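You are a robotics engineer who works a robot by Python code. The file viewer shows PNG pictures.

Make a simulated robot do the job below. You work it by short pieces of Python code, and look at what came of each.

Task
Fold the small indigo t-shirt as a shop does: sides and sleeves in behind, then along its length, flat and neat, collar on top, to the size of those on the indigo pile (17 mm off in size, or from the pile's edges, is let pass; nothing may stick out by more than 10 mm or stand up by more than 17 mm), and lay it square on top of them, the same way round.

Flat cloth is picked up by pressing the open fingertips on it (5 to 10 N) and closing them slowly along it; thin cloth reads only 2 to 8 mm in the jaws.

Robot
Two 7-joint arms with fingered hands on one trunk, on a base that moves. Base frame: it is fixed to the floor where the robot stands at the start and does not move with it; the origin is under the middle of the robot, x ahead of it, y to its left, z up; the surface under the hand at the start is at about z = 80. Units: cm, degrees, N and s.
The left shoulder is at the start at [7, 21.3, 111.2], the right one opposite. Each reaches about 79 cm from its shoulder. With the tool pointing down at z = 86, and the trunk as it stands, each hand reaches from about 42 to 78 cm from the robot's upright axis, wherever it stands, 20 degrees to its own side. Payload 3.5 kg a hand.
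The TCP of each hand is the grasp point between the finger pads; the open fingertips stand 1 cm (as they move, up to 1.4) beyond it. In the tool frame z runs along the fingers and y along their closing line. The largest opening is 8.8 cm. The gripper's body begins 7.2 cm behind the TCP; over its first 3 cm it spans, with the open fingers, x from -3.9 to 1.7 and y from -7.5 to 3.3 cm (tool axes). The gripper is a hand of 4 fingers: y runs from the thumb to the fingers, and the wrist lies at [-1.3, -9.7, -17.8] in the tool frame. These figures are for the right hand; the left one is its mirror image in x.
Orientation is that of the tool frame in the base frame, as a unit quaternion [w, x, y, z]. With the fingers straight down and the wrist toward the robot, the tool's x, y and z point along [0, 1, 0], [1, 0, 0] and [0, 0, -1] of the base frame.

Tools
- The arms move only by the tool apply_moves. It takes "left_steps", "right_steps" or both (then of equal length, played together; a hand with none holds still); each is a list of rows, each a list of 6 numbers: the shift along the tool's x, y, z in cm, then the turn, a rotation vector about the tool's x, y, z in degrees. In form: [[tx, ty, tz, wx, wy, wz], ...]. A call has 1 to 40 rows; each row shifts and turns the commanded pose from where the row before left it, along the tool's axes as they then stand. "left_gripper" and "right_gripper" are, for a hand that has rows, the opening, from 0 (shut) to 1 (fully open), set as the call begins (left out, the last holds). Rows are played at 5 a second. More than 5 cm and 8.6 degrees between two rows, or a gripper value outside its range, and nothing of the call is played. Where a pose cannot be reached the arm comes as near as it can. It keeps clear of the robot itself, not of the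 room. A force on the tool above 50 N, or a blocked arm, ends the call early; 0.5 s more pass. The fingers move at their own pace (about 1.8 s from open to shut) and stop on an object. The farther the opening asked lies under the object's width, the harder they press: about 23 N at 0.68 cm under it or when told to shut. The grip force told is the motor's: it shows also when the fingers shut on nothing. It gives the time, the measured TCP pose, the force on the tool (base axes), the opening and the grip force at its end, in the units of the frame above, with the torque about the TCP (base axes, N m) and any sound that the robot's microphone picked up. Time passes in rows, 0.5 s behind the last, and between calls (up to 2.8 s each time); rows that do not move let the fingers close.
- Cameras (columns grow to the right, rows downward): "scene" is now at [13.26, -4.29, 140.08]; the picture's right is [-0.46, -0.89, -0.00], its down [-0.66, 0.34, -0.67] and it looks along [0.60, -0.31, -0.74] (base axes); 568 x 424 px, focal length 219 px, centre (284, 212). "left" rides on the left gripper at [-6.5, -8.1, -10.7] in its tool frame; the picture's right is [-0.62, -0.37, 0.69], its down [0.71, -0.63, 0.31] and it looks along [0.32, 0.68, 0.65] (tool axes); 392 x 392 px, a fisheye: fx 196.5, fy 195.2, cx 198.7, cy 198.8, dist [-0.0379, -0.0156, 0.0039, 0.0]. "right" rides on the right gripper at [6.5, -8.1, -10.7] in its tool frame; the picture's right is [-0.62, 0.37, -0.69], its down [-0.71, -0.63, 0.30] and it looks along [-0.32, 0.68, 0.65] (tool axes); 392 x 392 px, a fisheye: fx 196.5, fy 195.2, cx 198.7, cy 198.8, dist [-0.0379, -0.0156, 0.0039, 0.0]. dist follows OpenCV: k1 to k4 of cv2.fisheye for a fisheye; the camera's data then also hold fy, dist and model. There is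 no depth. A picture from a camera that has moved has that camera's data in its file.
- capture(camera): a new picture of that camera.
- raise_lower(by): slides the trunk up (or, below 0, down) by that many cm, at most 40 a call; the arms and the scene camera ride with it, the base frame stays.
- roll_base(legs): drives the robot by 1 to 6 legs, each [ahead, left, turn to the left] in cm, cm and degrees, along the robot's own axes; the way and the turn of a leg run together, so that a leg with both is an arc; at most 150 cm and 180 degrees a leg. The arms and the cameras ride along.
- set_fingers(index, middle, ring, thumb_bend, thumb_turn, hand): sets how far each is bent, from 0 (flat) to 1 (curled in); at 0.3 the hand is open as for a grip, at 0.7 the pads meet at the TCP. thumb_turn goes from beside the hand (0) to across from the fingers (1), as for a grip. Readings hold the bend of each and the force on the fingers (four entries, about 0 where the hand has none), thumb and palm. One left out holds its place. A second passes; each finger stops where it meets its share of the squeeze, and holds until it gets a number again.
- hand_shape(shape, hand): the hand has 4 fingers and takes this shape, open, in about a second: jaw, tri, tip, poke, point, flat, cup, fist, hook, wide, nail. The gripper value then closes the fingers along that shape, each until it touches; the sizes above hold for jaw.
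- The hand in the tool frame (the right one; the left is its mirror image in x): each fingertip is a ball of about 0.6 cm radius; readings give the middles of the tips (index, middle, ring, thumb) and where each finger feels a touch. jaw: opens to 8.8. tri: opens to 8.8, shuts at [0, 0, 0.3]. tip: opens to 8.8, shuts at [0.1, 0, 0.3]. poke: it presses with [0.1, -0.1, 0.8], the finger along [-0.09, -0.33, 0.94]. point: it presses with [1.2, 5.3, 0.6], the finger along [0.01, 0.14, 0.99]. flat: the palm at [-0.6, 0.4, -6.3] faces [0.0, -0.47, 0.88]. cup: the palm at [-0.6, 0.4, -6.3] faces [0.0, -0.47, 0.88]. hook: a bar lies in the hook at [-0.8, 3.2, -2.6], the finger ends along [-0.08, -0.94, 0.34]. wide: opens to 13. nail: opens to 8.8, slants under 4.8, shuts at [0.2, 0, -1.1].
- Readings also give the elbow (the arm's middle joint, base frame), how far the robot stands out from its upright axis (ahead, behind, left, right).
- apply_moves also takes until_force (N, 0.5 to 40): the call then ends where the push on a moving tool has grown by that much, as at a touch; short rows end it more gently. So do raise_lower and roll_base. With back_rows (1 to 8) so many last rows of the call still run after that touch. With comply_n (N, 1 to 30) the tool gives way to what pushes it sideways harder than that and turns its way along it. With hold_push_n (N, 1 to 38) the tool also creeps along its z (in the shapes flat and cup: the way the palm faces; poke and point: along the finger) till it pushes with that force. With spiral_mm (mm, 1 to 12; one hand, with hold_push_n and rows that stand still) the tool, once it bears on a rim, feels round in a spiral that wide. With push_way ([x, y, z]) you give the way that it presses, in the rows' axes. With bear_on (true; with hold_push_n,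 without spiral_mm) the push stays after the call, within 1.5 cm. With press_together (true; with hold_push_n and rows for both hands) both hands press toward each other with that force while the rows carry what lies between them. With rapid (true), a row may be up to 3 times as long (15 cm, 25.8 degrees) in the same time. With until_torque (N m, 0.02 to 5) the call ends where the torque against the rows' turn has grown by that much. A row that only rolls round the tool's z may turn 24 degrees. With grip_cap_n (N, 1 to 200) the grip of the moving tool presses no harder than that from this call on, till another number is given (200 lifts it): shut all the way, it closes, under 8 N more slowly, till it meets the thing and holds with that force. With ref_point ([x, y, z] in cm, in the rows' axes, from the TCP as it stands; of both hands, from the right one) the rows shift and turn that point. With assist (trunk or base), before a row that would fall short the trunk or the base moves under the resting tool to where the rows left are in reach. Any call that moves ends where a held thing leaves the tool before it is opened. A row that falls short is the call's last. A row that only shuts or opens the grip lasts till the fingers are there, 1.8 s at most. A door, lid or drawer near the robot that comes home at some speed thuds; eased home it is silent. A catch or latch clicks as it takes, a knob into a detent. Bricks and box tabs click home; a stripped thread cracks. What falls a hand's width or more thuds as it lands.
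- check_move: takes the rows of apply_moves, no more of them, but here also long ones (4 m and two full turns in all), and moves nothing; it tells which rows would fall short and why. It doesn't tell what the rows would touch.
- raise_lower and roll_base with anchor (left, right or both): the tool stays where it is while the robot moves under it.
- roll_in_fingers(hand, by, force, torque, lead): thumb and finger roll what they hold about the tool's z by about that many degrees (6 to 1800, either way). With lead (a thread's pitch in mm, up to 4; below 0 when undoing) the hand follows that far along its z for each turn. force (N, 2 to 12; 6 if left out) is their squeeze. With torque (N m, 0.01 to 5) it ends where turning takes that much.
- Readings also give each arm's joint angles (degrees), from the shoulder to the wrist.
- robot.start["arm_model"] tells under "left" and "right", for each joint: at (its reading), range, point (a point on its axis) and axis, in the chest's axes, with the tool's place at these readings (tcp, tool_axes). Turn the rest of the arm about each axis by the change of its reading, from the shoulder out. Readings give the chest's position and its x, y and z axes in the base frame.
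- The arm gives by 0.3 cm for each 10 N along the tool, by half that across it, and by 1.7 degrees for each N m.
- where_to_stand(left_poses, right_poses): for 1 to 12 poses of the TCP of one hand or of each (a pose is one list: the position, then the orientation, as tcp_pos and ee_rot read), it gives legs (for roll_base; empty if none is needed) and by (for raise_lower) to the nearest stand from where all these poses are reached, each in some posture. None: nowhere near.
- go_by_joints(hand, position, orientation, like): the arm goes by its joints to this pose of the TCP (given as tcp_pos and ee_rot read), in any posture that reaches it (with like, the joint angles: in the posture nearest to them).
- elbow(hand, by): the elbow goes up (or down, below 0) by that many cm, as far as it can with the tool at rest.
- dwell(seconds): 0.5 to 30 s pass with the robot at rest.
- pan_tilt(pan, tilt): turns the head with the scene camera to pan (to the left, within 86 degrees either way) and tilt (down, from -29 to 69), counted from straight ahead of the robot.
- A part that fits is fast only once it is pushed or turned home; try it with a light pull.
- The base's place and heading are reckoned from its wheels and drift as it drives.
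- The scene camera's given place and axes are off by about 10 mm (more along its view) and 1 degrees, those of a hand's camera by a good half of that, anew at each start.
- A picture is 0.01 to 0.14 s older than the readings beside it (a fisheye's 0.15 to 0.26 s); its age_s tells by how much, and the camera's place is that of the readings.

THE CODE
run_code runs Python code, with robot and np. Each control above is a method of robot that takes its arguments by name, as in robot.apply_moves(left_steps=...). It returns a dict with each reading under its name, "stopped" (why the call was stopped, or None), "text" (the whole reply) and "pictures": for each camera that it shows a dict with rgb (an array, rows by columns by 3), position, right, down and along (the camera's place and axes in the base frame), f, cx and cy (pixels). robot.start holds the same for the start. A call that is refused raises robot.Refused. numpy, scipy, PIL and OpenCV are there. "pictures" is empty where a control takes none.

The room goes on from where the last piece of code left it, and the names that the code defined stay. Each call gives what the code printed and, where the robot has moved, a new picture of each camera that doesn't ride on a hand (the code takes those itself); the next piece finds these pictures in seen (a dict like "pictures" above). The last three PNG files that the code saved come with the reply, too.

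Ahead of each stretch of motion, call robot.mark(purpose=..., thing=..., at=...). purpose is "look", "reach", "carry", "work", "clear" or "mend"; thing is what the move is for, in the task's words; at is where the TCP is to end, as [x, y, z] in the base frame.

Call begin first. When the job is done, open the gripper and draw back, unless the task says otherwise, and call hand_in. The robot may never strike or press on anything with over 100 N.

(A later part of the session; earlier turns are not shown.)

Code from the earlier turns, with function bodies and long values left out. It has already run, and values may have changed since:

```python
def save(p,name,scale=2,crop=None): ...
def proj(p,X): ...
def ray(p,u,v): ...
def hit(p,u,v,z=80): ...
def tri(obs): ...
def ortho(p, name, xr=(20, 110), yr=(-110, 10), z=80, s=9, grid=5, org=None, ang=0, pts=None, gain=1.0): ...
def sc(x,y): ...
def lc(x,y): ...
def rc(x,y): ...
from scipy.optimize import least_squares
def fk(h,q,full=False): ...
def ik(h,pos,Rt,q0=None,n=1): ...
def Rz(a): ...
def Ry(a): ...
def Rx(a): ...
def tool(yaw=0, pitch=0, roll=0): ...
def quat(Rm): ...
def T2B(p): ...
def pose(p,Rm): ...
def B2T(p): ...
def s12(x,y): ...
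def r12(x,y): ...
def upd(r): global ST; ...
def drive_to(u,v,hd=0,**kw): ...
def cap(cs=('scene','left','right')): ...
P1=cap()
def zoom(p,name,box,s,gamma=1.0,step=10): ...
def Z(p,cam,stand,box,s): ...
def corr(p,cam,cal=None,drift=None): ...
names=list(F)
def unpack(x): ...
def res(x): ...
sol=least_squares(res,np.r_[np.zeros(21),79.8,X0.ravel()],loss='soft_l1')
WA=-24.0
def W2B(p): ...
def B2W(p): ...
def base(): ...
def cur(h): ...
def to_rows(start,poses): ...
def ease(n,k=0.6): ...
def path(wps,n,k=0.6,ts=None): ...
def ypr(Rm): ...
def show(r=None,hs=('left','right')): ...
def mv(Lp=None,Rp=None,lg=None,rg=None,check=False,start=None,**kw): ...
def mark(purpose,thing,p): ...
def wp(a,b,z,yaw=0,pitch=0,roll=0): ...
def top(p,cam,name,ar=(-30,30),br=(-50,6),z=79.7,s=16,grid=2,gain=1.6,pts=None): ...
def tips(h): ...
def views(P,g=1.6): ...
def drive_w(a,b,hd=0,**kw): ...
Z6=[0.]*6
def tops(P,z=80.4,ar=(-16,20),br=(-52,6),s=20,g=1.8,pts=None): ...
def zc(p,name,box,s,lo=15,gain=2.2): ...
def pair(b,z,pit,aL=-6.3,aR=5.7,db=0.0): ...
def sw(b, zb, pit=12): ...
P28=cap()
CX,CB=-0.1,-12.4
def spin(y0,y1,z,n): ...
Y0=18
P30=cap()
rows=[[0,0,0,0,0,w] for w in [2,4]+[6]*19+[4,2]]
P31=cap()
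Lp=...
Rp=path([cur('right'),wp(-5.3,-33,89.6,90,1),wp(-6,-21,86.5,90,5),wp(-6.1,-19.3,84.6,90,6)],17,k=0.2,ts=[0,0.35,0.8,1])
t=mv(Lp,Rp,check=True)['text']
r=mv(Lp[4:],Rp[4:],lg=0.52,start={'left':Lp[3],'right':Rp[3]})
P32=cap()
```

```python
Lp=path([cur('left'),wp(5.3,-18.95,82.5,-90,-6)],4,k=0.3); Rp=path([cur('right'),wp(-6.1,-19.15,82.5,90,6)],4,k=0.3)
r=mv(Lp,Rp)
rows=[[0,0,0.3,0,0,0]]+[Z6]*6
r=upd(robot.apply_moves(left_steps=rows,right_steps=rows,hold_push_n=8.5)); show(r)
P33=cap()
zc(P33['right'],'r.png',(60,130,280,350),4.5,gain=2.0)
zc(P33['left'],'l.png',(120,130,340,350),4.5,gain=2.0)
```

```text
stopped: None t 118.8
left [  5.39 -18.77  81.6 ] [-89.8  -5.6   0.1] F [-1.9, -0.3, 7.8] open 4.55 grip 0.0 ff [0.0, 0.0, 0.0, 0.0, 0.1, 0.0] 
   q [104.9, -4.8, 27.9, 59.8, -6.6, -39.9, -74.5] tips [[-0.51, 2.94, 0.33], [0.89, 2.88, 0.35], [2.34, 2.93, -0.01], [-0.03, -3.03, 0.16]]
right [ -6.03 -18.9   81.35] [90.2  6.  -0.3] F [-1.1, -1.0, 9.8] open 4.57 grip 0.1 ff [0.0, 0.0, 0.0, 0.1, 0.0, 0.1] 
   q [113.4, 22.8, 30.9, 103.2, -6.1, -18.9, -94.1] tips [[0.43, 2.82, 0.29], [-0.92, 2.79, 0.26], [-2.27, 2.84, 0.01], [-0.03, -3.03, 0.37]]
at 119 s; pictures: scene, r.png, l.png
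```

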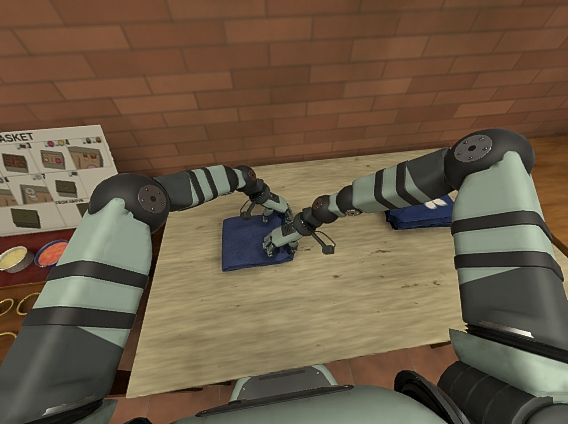

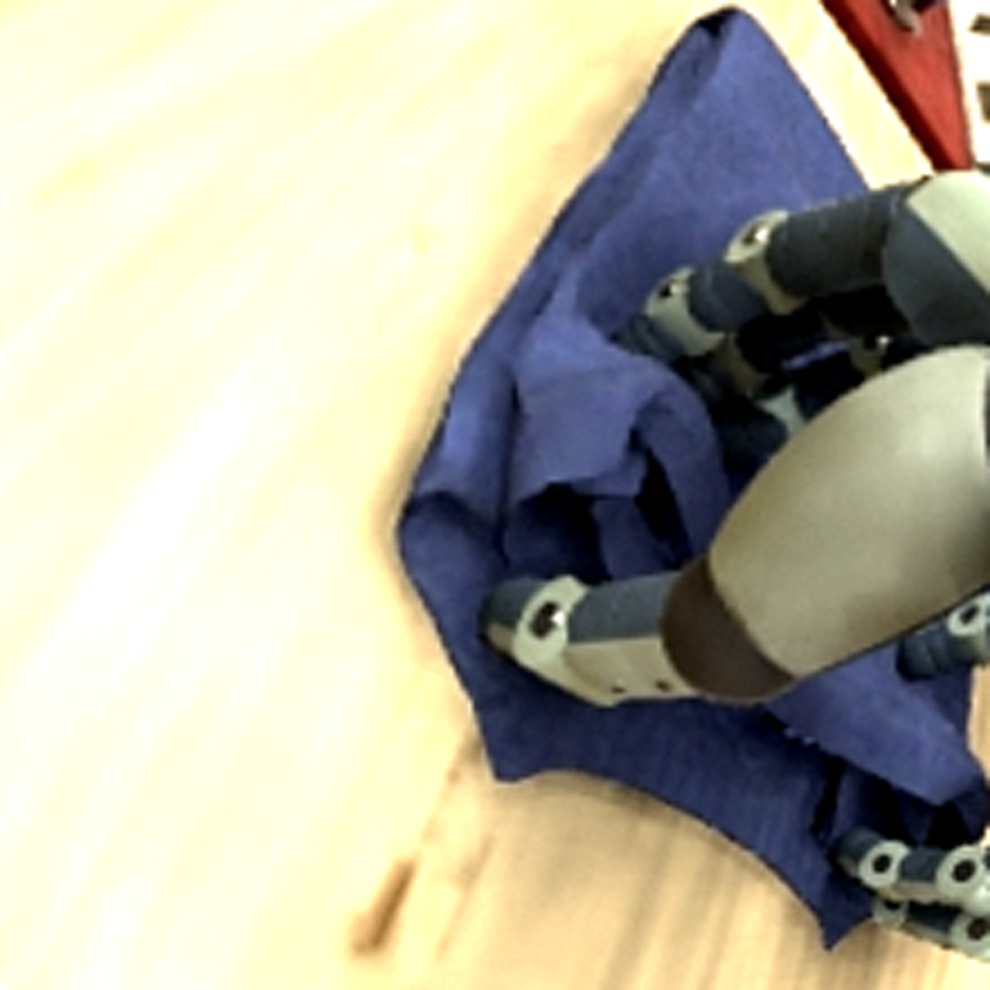

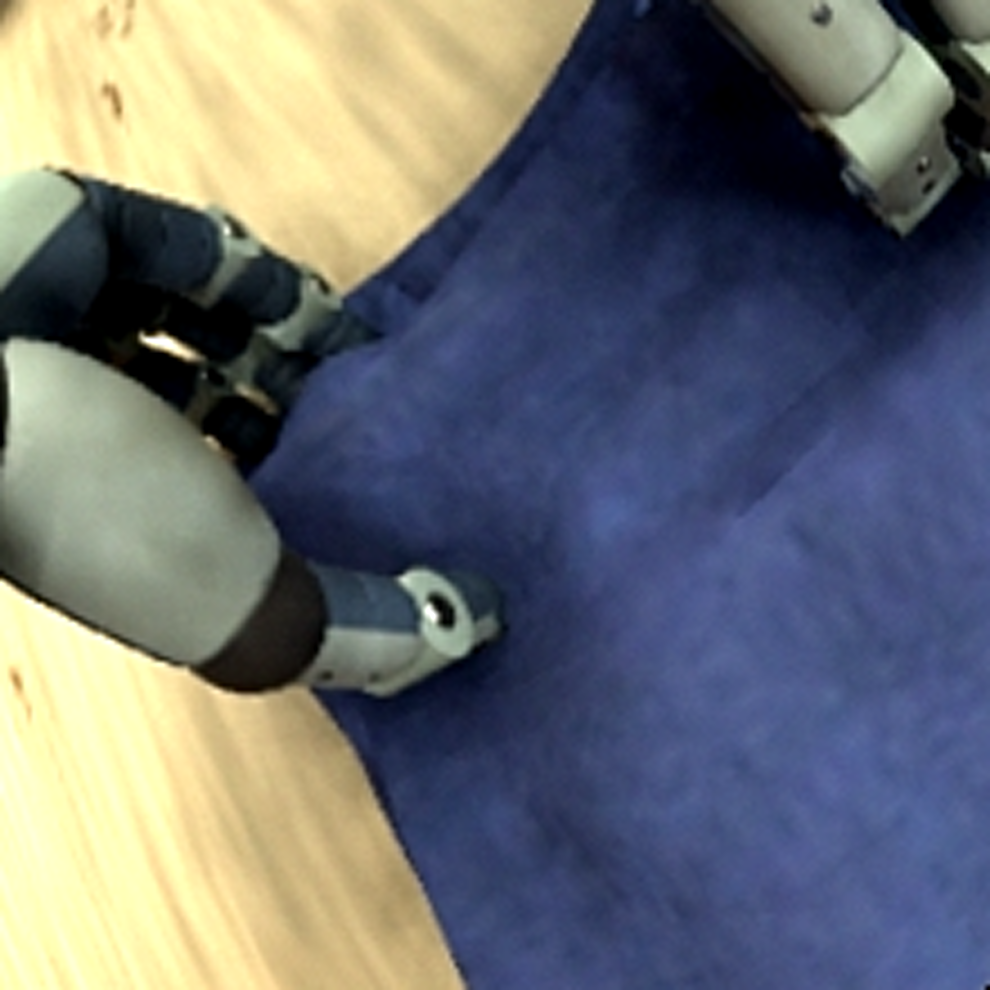

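```python
mark('carry','folded t-shirt',[11,-62,88])
r=upd(robot.apply_moves(left_steps=[[0,-0.19,0,0,0,0]]*9+[Z6]*3,right_steps=[[0,0.25,0,0,0,0]]*9+[Z6]*3,left_gripper=0,right_gripper=0,hold_push_n=8.5,grip_cap_n=7.5)); show(r)
P34=cap()
zc(P34['right'],'r.png',(60,130,280,350),4.5,gain=2.0)
zc(P34['left'],'l.png',(120,130,340,350),4.5,gain=2.0)
```

```text
stopped: None t 121.7
left [  5.39 -17.16  81.61] [-89.8  -5.8  -0.1] F [-1.2, -0.1, 8.8] open 0.18 grip 7.8 ff [0.0, 0.1, 0.1, 0.0, 0.0, 0.1] 
   q [106.0, -2.9, 26.8, 62.1, -7.4, -39.6, -75.4] tips [[-0.55, -0.15, 0.19], [1.06, 0.34, 0.37], [2.4, 0.02, 0.08], [-0.05, -1.81, 0.26]]
right [ -5.97 -16.83  81.57] [90.2  6.3 -0.2] F [-0.5, -1.5, 8.1] open 0.72 grip 7.8 ff [0.0, 0.1, 0.0, 0.0, 0.0, 0.0] 
   q [112.7, 19.9, 32.8, 102.3, -5.7, -17.5, -91.7] tips [[0.49, 0.62, 0.3], [-1.1, 0.49, 0.33], [-2.32, 0.23, 0.11], [-0.15, -1.42, 0.31]]
at 122 s; pictures: scene, r.png, l.png
```

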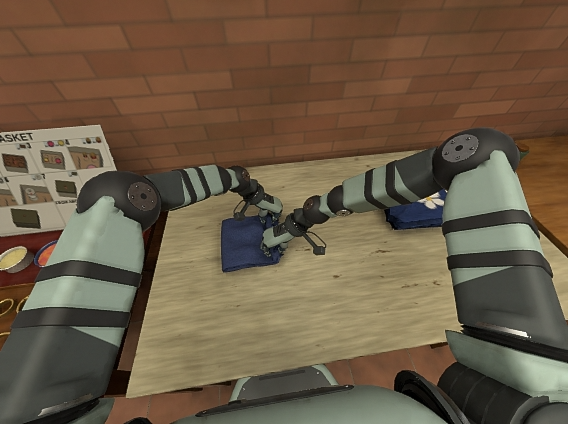

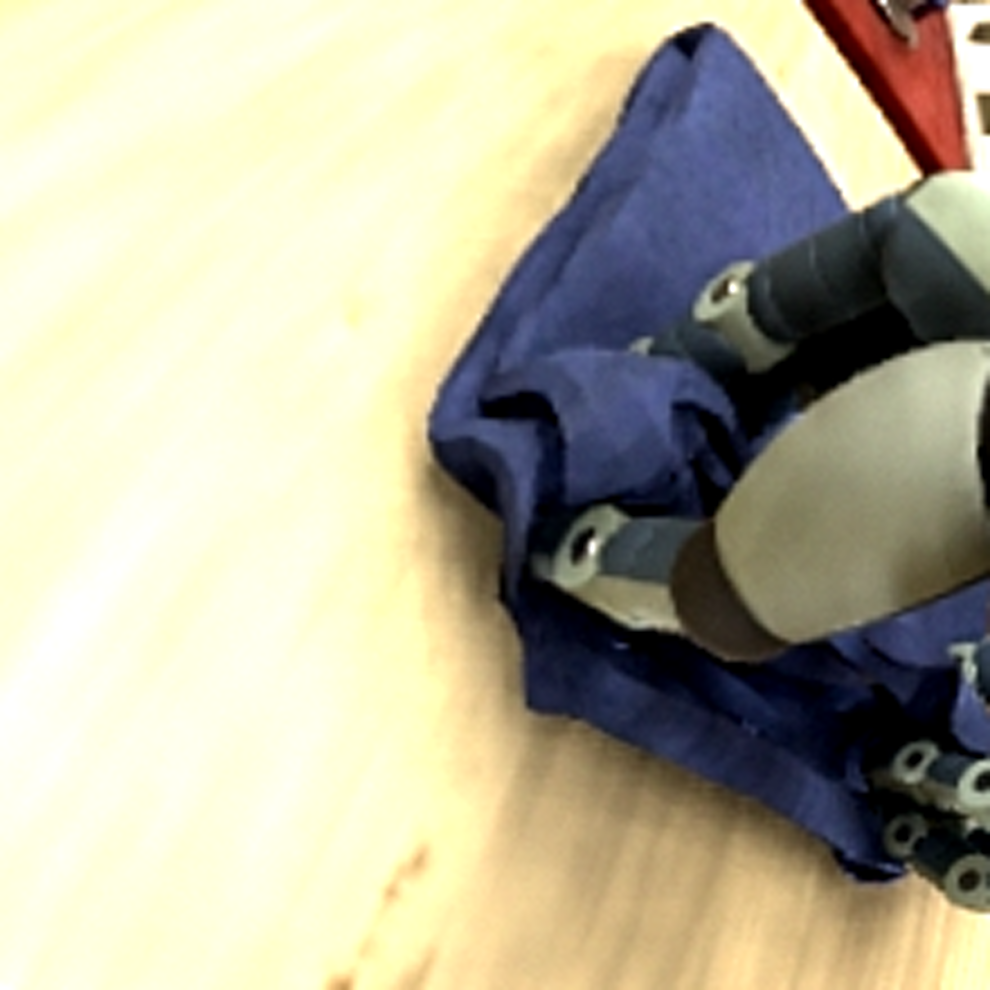

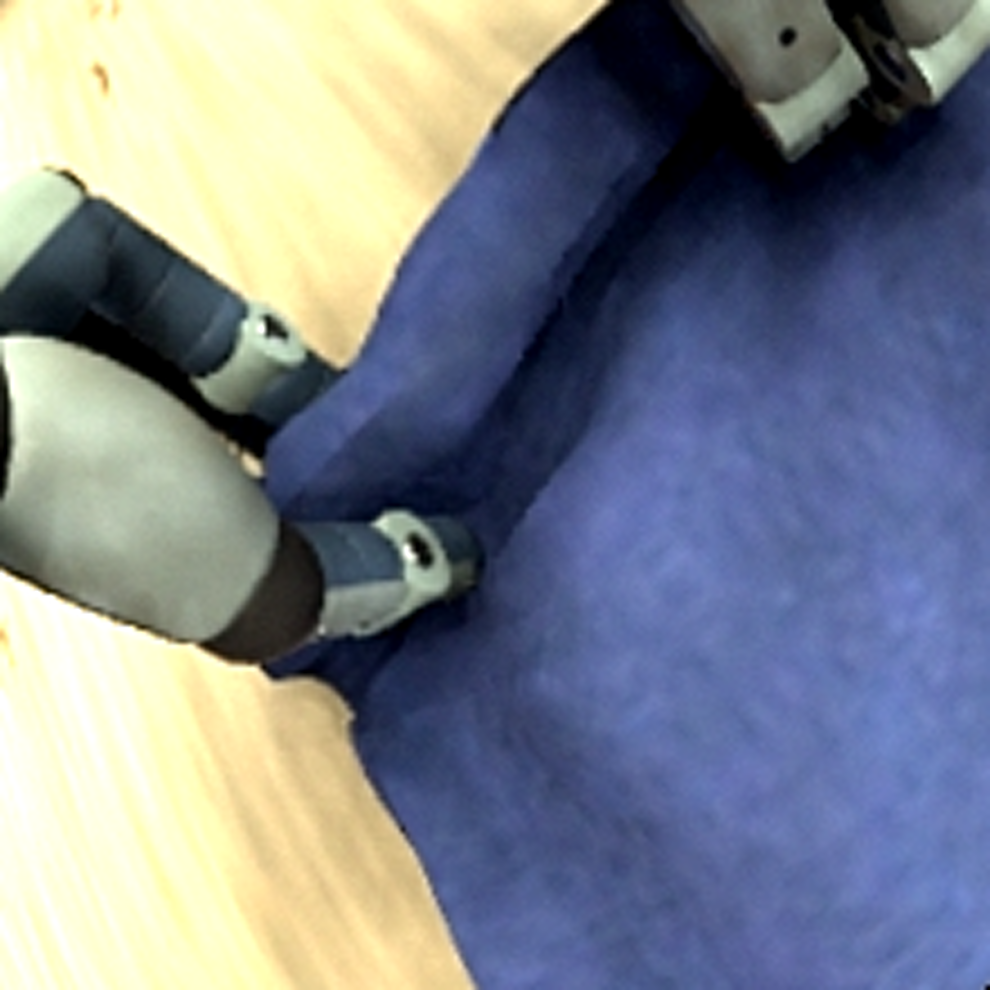

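```python
pL=cur('left');pR=cur('right')
Lp=[pL,pL]+path([pL,wp(5.39,-16.9,84.5,-90,-4),wp(5.39,-15.5,88.5,-90,0)],7)
Rp=[pR,pR]+path([pR,wp(-5.97,-16.6,84.5,90,4),wp(-5.97,-15.2,88.5,90,0)],7)
r=mv(Lp,Rp,lg=0,rg=0,grip_cap_n=15); show(r)
P35=cap()
zc(P35['right'],'r.png',(40,110,300,370),3.8,gain=2.0)
zc(P35['left'],'l.png',(100,90,360,350),3.8,gain=2.0)
zc(P35['scene'],'s.png',(200,180,330,285),8,gain=2.0)
```

```text
stopped: None t 124.2
left [  5.35 -15.31  87.85] [-89.9   0.   -0.2] F [-0.1, 0.2, -1.0] open 0.01 grip 14.8 ff [0.1, 0.1, 0.0, 0.0, 0.1, 0.0] 
   q [114.2, 5.0, 28.9, 70.3, -11.4, -41.5, -74.7] tips [[-0.57, 0.09, 0.34], [0.94, 0.05, 0.51], [2.43, -0.07, 0.13], [-0.15, -1.71, 0.28]]
right [ -6.   -15.16  88.04] [90.  -0.1  0.1] F [0.4, -0.5, -0.7] open 0.01 grip 14.7 ff [0.1, 0.0, 0.0, 0.0, 0.0, 0.0] 
   q [124.6, 15.4, 36.3, 105.1, 1.4, -21.4, -81.3] tips [[0.17, 0.56, 0.24], [-0.94, 0.48, 0.38], [-2.32, -0.03, 0.1], [-0.11, -1.08, 0.28]]
at 124 s; pictures: scene, r.png, l.png, s.png
```

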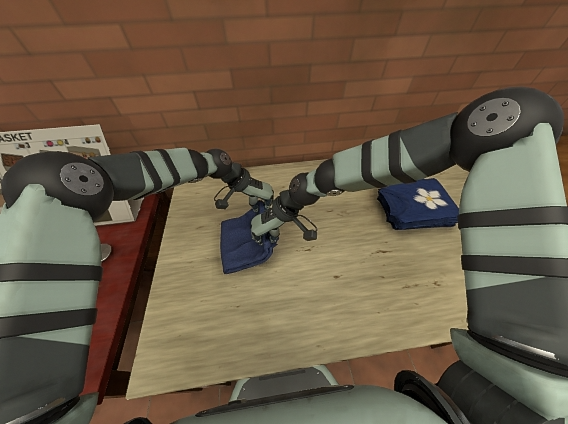

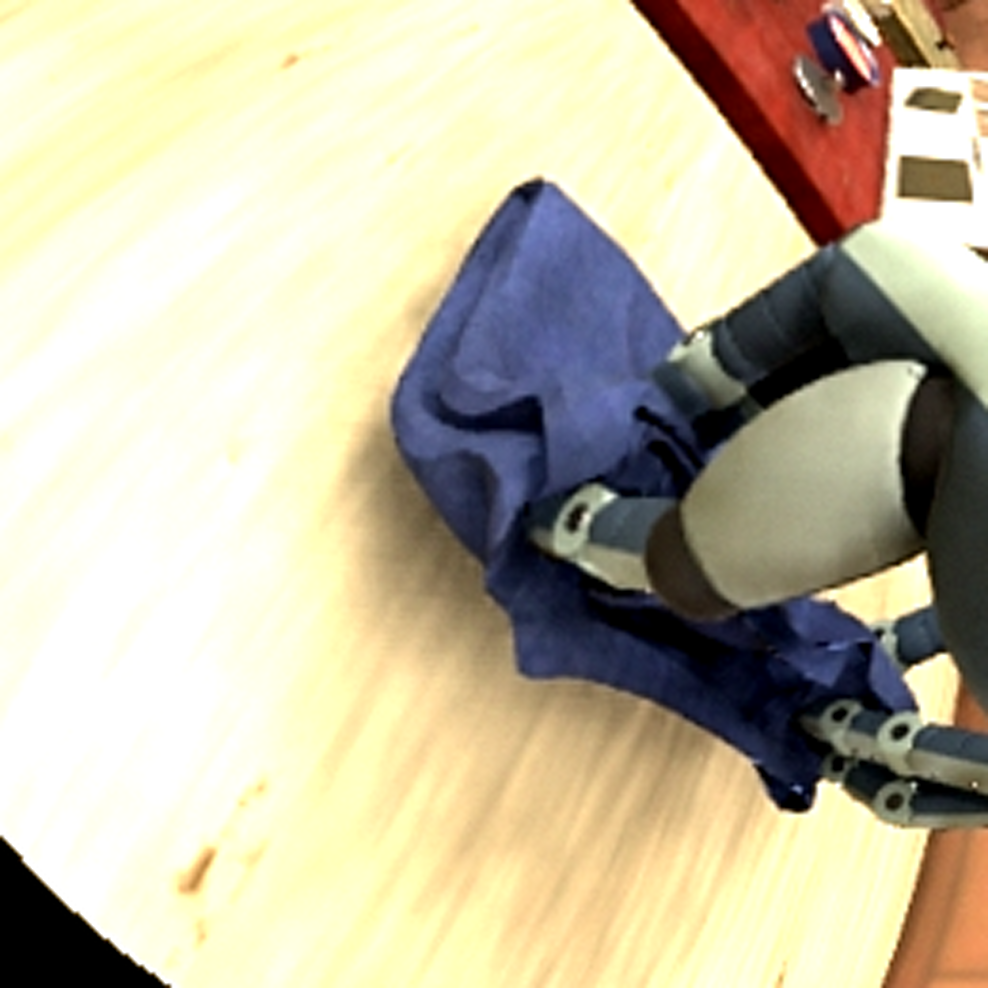

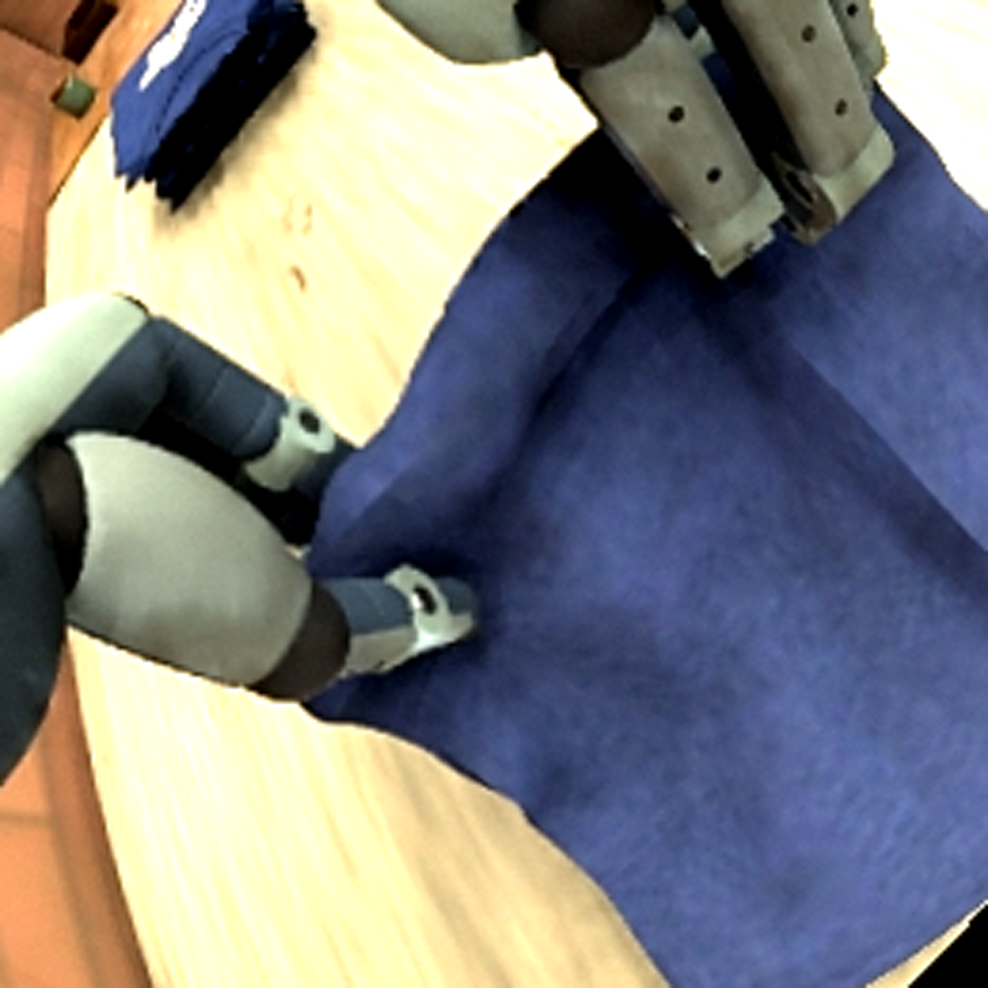

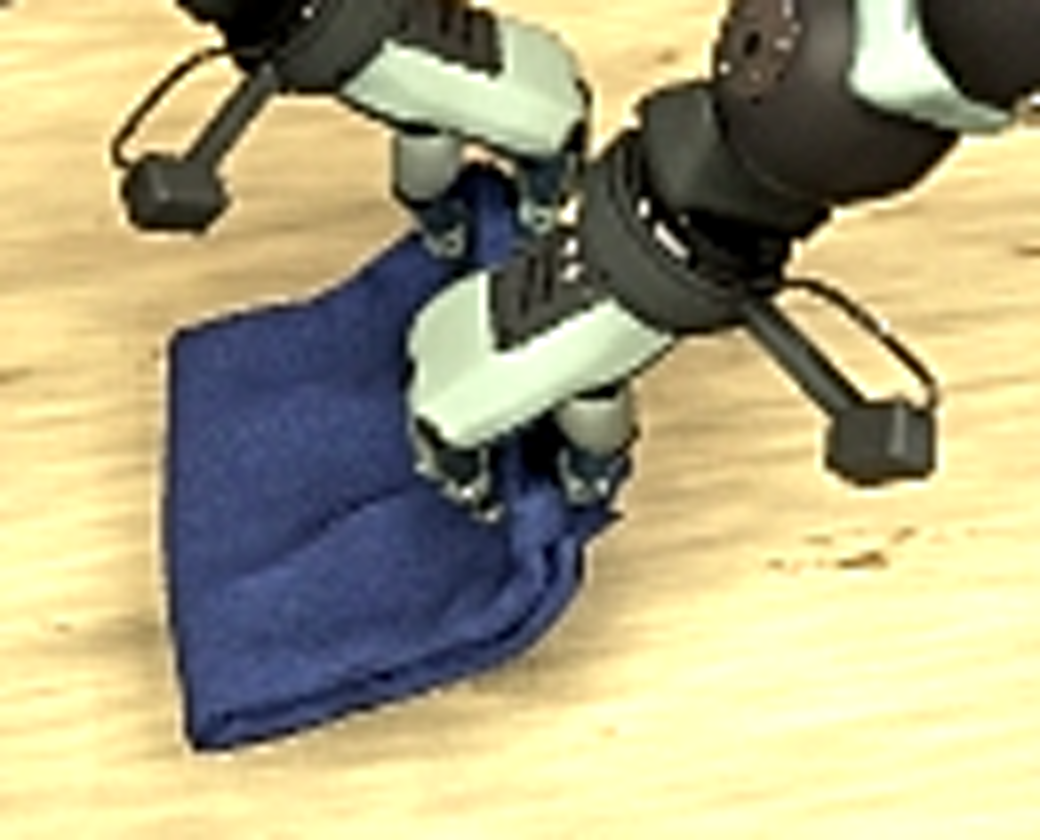

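```python
ZT=80.0
def res2(x):
    out=list(res(x)); out.append((x[21]-ZT)/0.03); return np.array(out)
sol2=least_squares(res2,sol.x,loss='soft_l1')
cal2,dr2,zt2,X2=unpack(sol2.x)
print({k:v.round(2) for k,v in cal2.items()},zt2)
PW2={k:B2W(x) for k,x in zip(names,X2)}
for k in names:
    if k.startswith(('p_','fl','knot','nneck','nhem','fhem')): print(k,PW2[k].round(2))
PP=[PW2[k] for k in ['p_nneck','p_fneck','p_fsh','p_nsh','p_ffold','p_nfold','flower']]
zp=PW2['flower'][2]
top(P28['scene'],'scene','s.png',ar=(-10,20),br=(-82,-48),z=zp,s=28,gain=1.8,pts=PP);
top(P1['left'],'left','l.png',ar=(-10,20),br=(-82,-48),z=zp,s=28,gain=1.8,pts=PP);
top(P1['right'],'right','r.png',ar=(-10,20),br=(-82,-48),z=zp,s=28,gain=1.8,pts=PP);
```

```text
{'scene': array([-0.02, -0.25, -0.01,  0.27, -0.3 ,  0.3 ]), 'left': array([-0.03,  0.08, -0.29,  0.04, -0.31, -0.  ]), 'right': array([-0.01,  0.01, -0.47,  0.37, -0.05,  0.12])} 79.99722825805037
nneck [-5.65 -0.31 80.24]
nhem [-16.79 -45.06  80.23]
fhem [ 15.97 -44.91  80.25]
knot1 [-17.15 -46.15  79.99]
knot2 [ -9.66 -49.49  79.98]
knot3 [ 21.47 -23.96  80.  ]
knot4 [ 24.53 -65.91  80.  ]
knot5 [ 28.21 -59.98  79.99]
flower [  3.95 -69.48  85.34]
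p_nneck [ -0.24 -54.57  85.08]
p_fneck [  9.84 -55.13  84.92]
p_fsh [ 13.7  -57.87  85.34]
p_nsh [ -3.68 -56.82  85.17]
p_ffold [ 12.33 -76.37  85.6 ]
p_nfold [ -4.55 -75.31  85.56]
at 124 s; pictures: s.png, l.png, r.png
```

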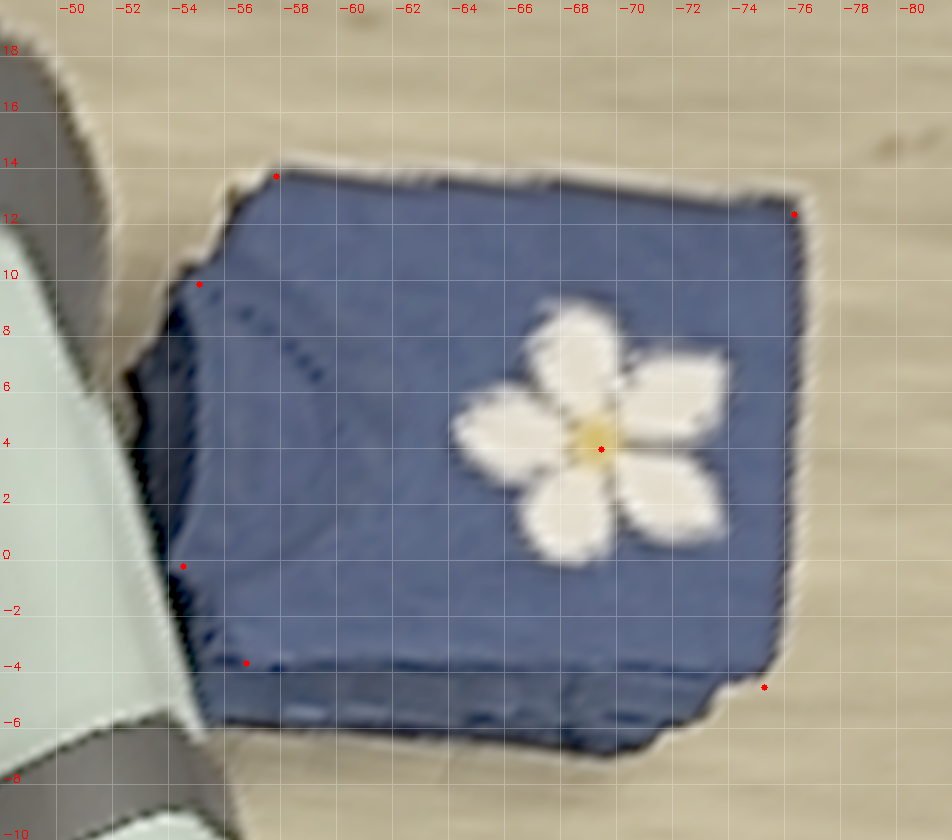

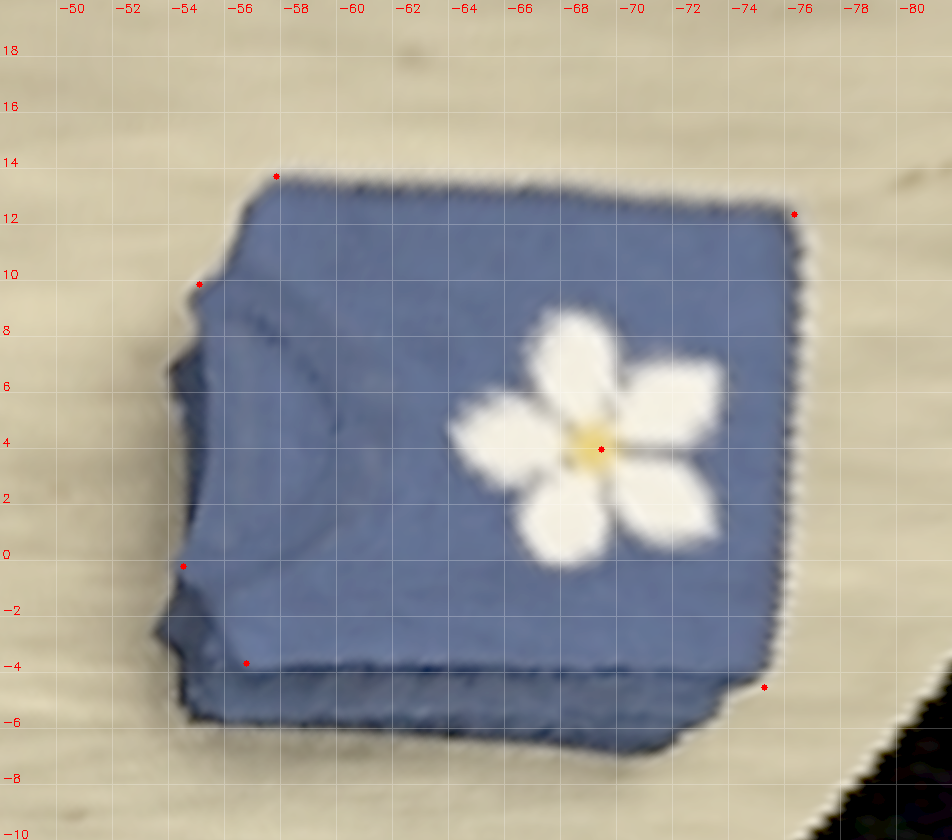

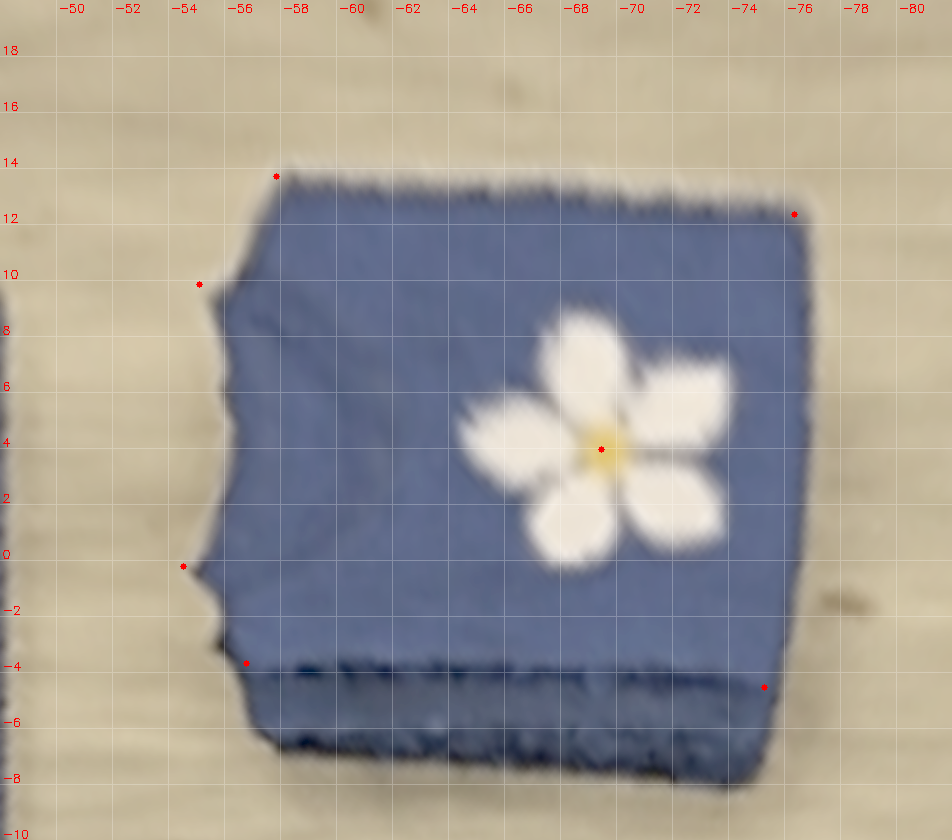

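```python
CAL=cal2
def hold(a,b,z,pit,yaw=-2.8,half=5.68):
    d=Rz(yaw)@np.array([half,0,0]); c=np.array([a,b,z])
    return (c+d,tool(-90+yaw,pit)),(c-d,tool(90+yaw,-pit))
W=[hold(0.0,-12.6,93,2,-0.3),hold(1.3,-13.5,98.5,5,-1.2),hold(3.0,-18,102.6,8,-2.4),hold(3.7,-22.0,103.5,10)]
Lp=path([cur('left')]+[w[0] for w in W],20,k=0.5); Rp=path([cur('right')]+[w[1] for w in W],20,k=0.5)
t=mv(Lp,Rp,check=True)['text']; print(t[:300])
if t.startswith('every'):
    r=mv(Lp,Rp); show(r)
    P36=cap()
    zc(P36['right'],'r.png',(0,0,392,392),2.5,gain=1.8)
    zc(P36['left'],'l.png',(0,0,392,392),2.5,gain=1.8)
    zc(P36['scene'],'s.png',(220,130,370,265),7,gain=1.9)
```

```text
every row is in reach
left fingertips at the last pose, as now bent (base frame): [[75.7, -55.8, 103.3], [77.1, -56.6, 103.2], [78.5, -57.0, 103.5], [76.9, -54.5, 103.0]]
right fingertips at the last pose, as now bent (base frame): [[66.3, -50.3, 103.2], [67.1, -50.9, 103.1], [68.2, -51.9, 103.5], [
stopped: None t 129.1
left [  9.35 -22.28 103.57] [-92.9   9.6   0.2] F [0.1, 0.0, -0.8] open 0.01 grip 14.3 ff [0.1, 0.0, 0.1, 0.0, 0.1, 0.0] 
   q [112.3, -1.6, 44.5, 39.3, -12.3, -65.9, -64.5] tips [[-0.57, 0.09, 0.34], [0.94, 0.05, 0.51], [2.43, -0.07, 0.13], [-0.15, -1.71, 0.28]]
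right [ -2.   -21.77 103.51] [87.1 -9.7  0.2] F [0.5, 0.7, -1.3] open 0.01 grip 15.3 ff [0.0, 0.0, 0.0, 0.0, 0.1, 0.1] 
   q [143.9, 16.7, 35.6, 93.6, 11.4, -50.2, -76.8] tips [[0.17, 0.56, 0.24], [-0.87, 0.36, 0.53], [-2.32, -0.03, 0.1], [-0.11, -1.08, 0.28]]
at 129 s; pictures: scene, r.png, l.png, s.png
```

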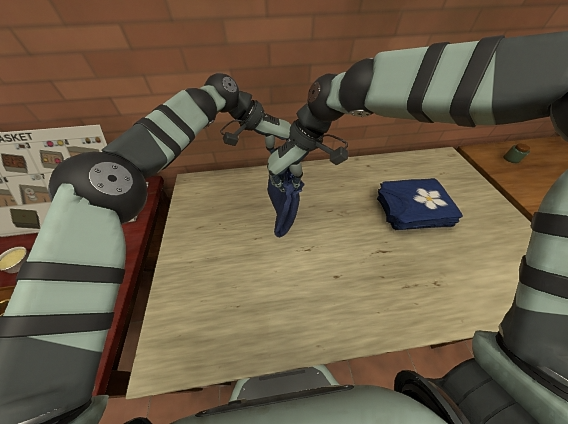

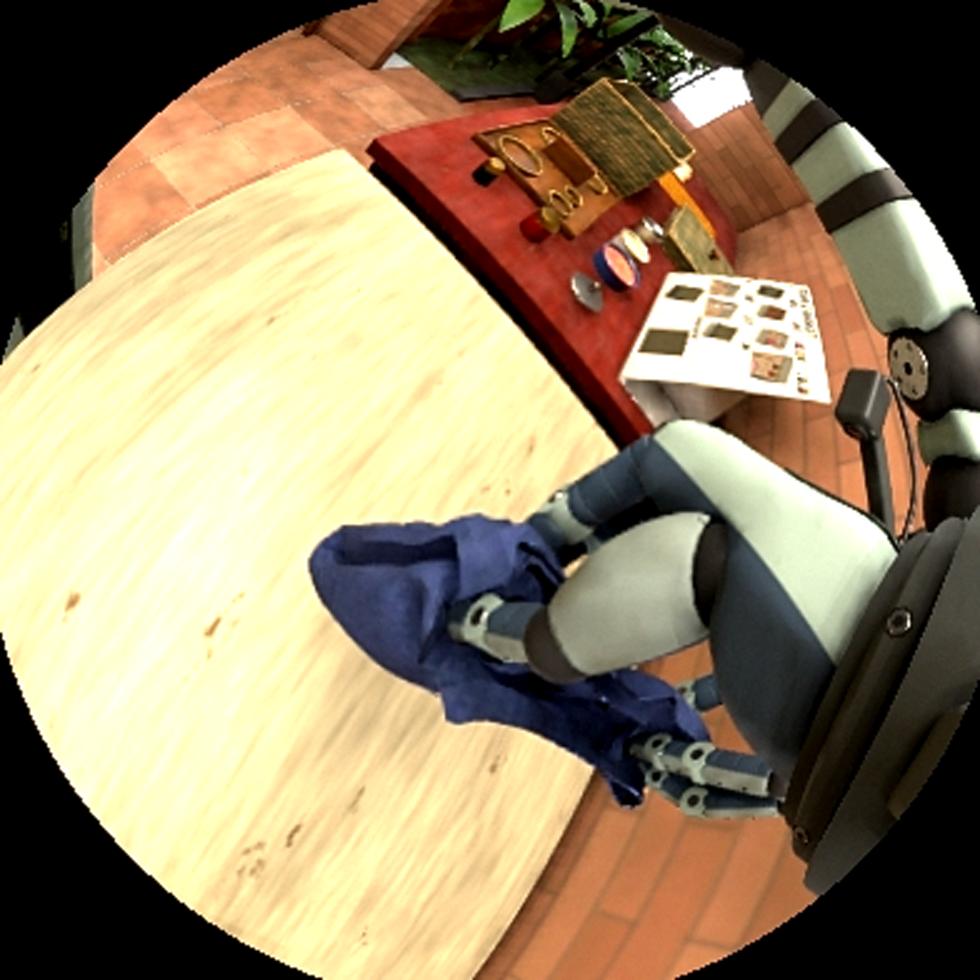

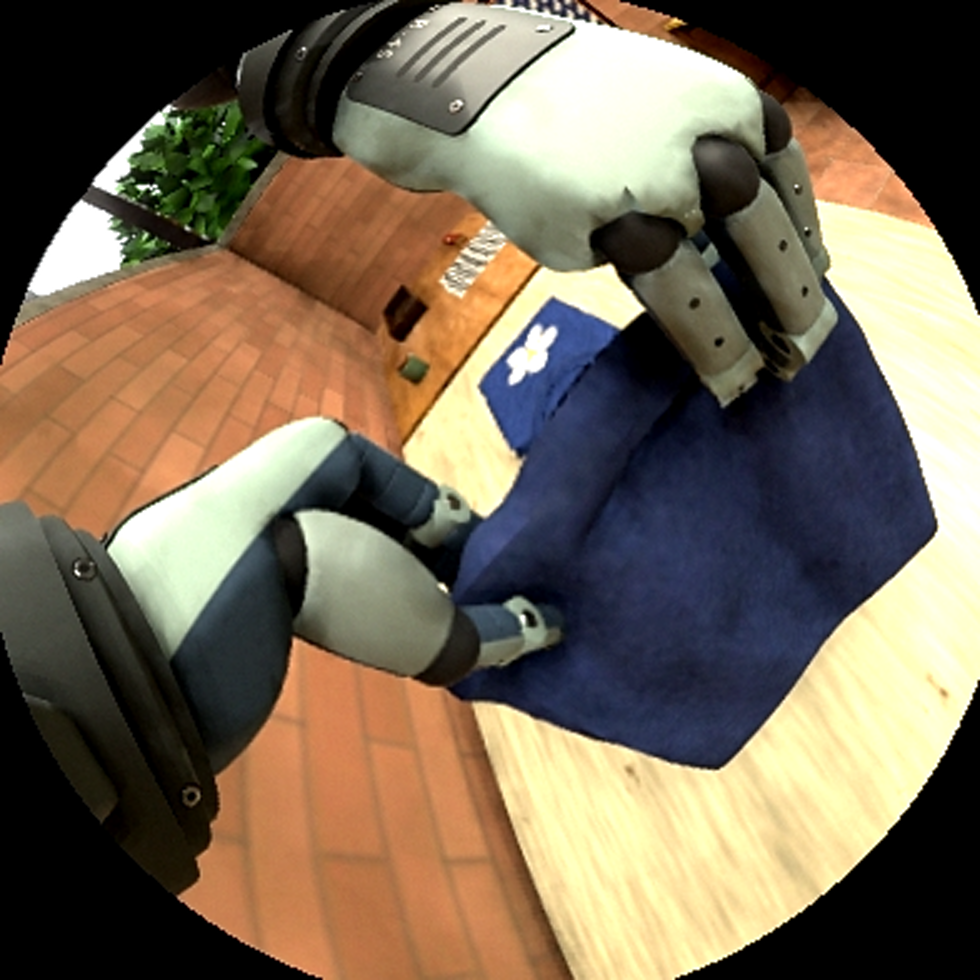

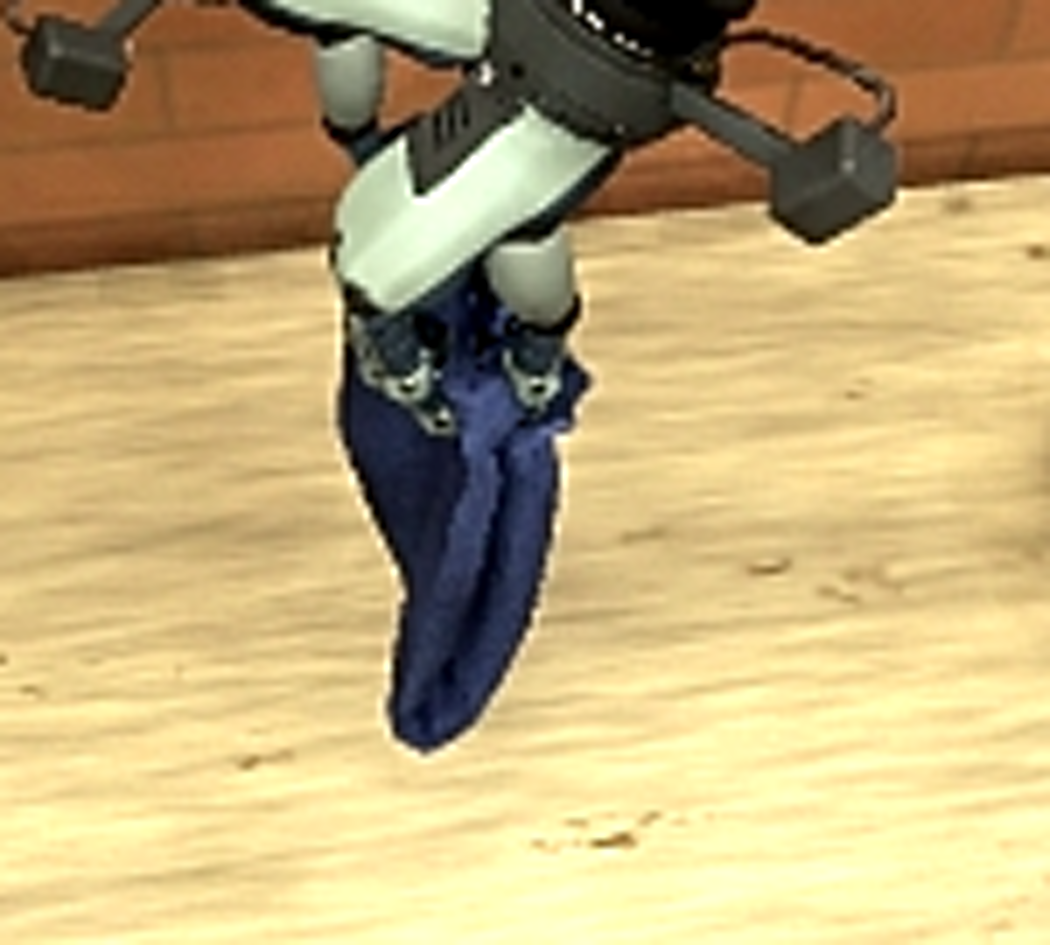

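```python
def triW(P,obs):
    X,e=tri([(corr(P[c],c),u-.5,v-.5) for c,u,v in obs]); return B2W(X).round(2),e
bot,e=triW(P36,[('scene',220+422/7,130+748/7),('left',936/2.5,527/2.5),('right',312/2.5,562/2.5)]); print(bot,e)
if bot[2]>86.6:
    r=drive_w(-50,-71.6,0); show(r); print(base())
    P37=cap()
    top(P37['scene'],'scene','s.png',ar=(-14,22),br=(-88,-46),z=85.3,s=24,gain=1.8,pts=PP);
    top(P37['left'],'left','l.png',ar=(-14,22),br=(-88,-46),z=85.3,s=24,gain=1.8,pts=PP);
    top(P37['right'],'right','r.png',ar=(-14,22),br=(-88,-46),z=85.3,s=24,gain=1.8,pts=PP);
```

```text
[ -3.95 -19.22  86.11] [array([0., 1.]), array([-4.9, -0.2]), array([ 1.5, -4.1])]
at 129 s; pictures: none, as the robot has not moved
```

```python
pl=corr(P36['left'],'left')
for nm,(u,v) in {'near':(936,527),'mid':(835,632),'far':(720,768)}.items():
    d=Rz(-WA)@ray(pl,u/2.5-.5,v/2.5-.5); o=B2W(pl['position'])
    print(nm,[(o+d*(bb-o[1])/d[1]).round(1) for bb in (-19,-20,-21)])
W=[hold(3.7,-22.3,105.8,12)]
Lp=path([cur('left')]+[w[0] for w in W],4); Rp=path([cur('right')]+[w[1] for w in W],4)
t=mv(Lp,Rp,check=True)['text']; print(t[:200])
if t.startswith('every'):
    r=mv(Lp,Rp)
    r=drive_w(-50,-71.6,0); show(r); print(base())
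    P37=cap()
    top(P37['scene'],'scene','s.png',ar=(-14,22),br=(-88,-46),z=85.3,s=24,gain=1.8,pts=PP);
    top(P37['left'],'left','l.png',ar=(-14,22),br=(-88,-46),z=85.3,s=24,gain=1.8,pts=PP);
    top(P37['right'],'right','r.png',ar=(-14,22),br=(-88,-46),z=85.3,s=24,gain=1.8,pts=PP);
```

```text
near [array([ -5. , -19. ,  84.2]), array([ -6.1, -20. ,  80.2]), array([ -7.3, -21. ,  76.1])]
mid [array([  3.7, -19. ,  87.8]), array([  3.8, -20. ,  84.3]), array([  3.8, -21. ,  80.7])]
far [array([ 15.2, -19. ,  81.3]), array([ 16.9, -20. ,  76.8]), array([ 18.6, -21. ,  72.3])]
every row is in reach
left fingertips at the last pose, as now bent (base frame): [[75.6, -56.1, 105.6], [77.0, -56.9, 105.4], [78.4, -57.3, 105.7], [76.8, -54.8, 105.2]]
right fingertips at the last 
stopped: None t 134.5
left [  9.85 -79.58 105.73] [-92.6  12.1  -0.1] F [0.2, 0.4, -0.6] open 0.01 grip 14.9 ff [0.0, 0.0, 0.1, 0.1, 0.0, 0.1] 
   q [112.4, -1.2, 47.4, 37.1, -12.4, -67.9, -63.4] tips [[-0.57, 0.09, 0.34], [0.94, 0.05, 0.51], [2.43, -0.07, 0.13], [-0.15, -1.71, 0.28]]
right [ -1.68 -79.02 105.86] [ 87.7 -12.3   0.2] F [1.7, -0.7, -0.4] open 0.01 grip 14.4 ff [0.1, 0.0, 0.0, 0.1, 0.0, 0.0] 
   q [146.4, 14.7, 35.4, 90.9, 12.6, -54.9, -76.3] tips [[0.17, 0.56, 0.24], [-0.87, 0.36, 0.53], [-2.29, -0.02, -0.01], [-0.03, -1.0, 0.29]]
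[-50.01770316 -72.19810581   0.3       ]
at 135 s; pictures: scene, s.png, l.png, r.png
```

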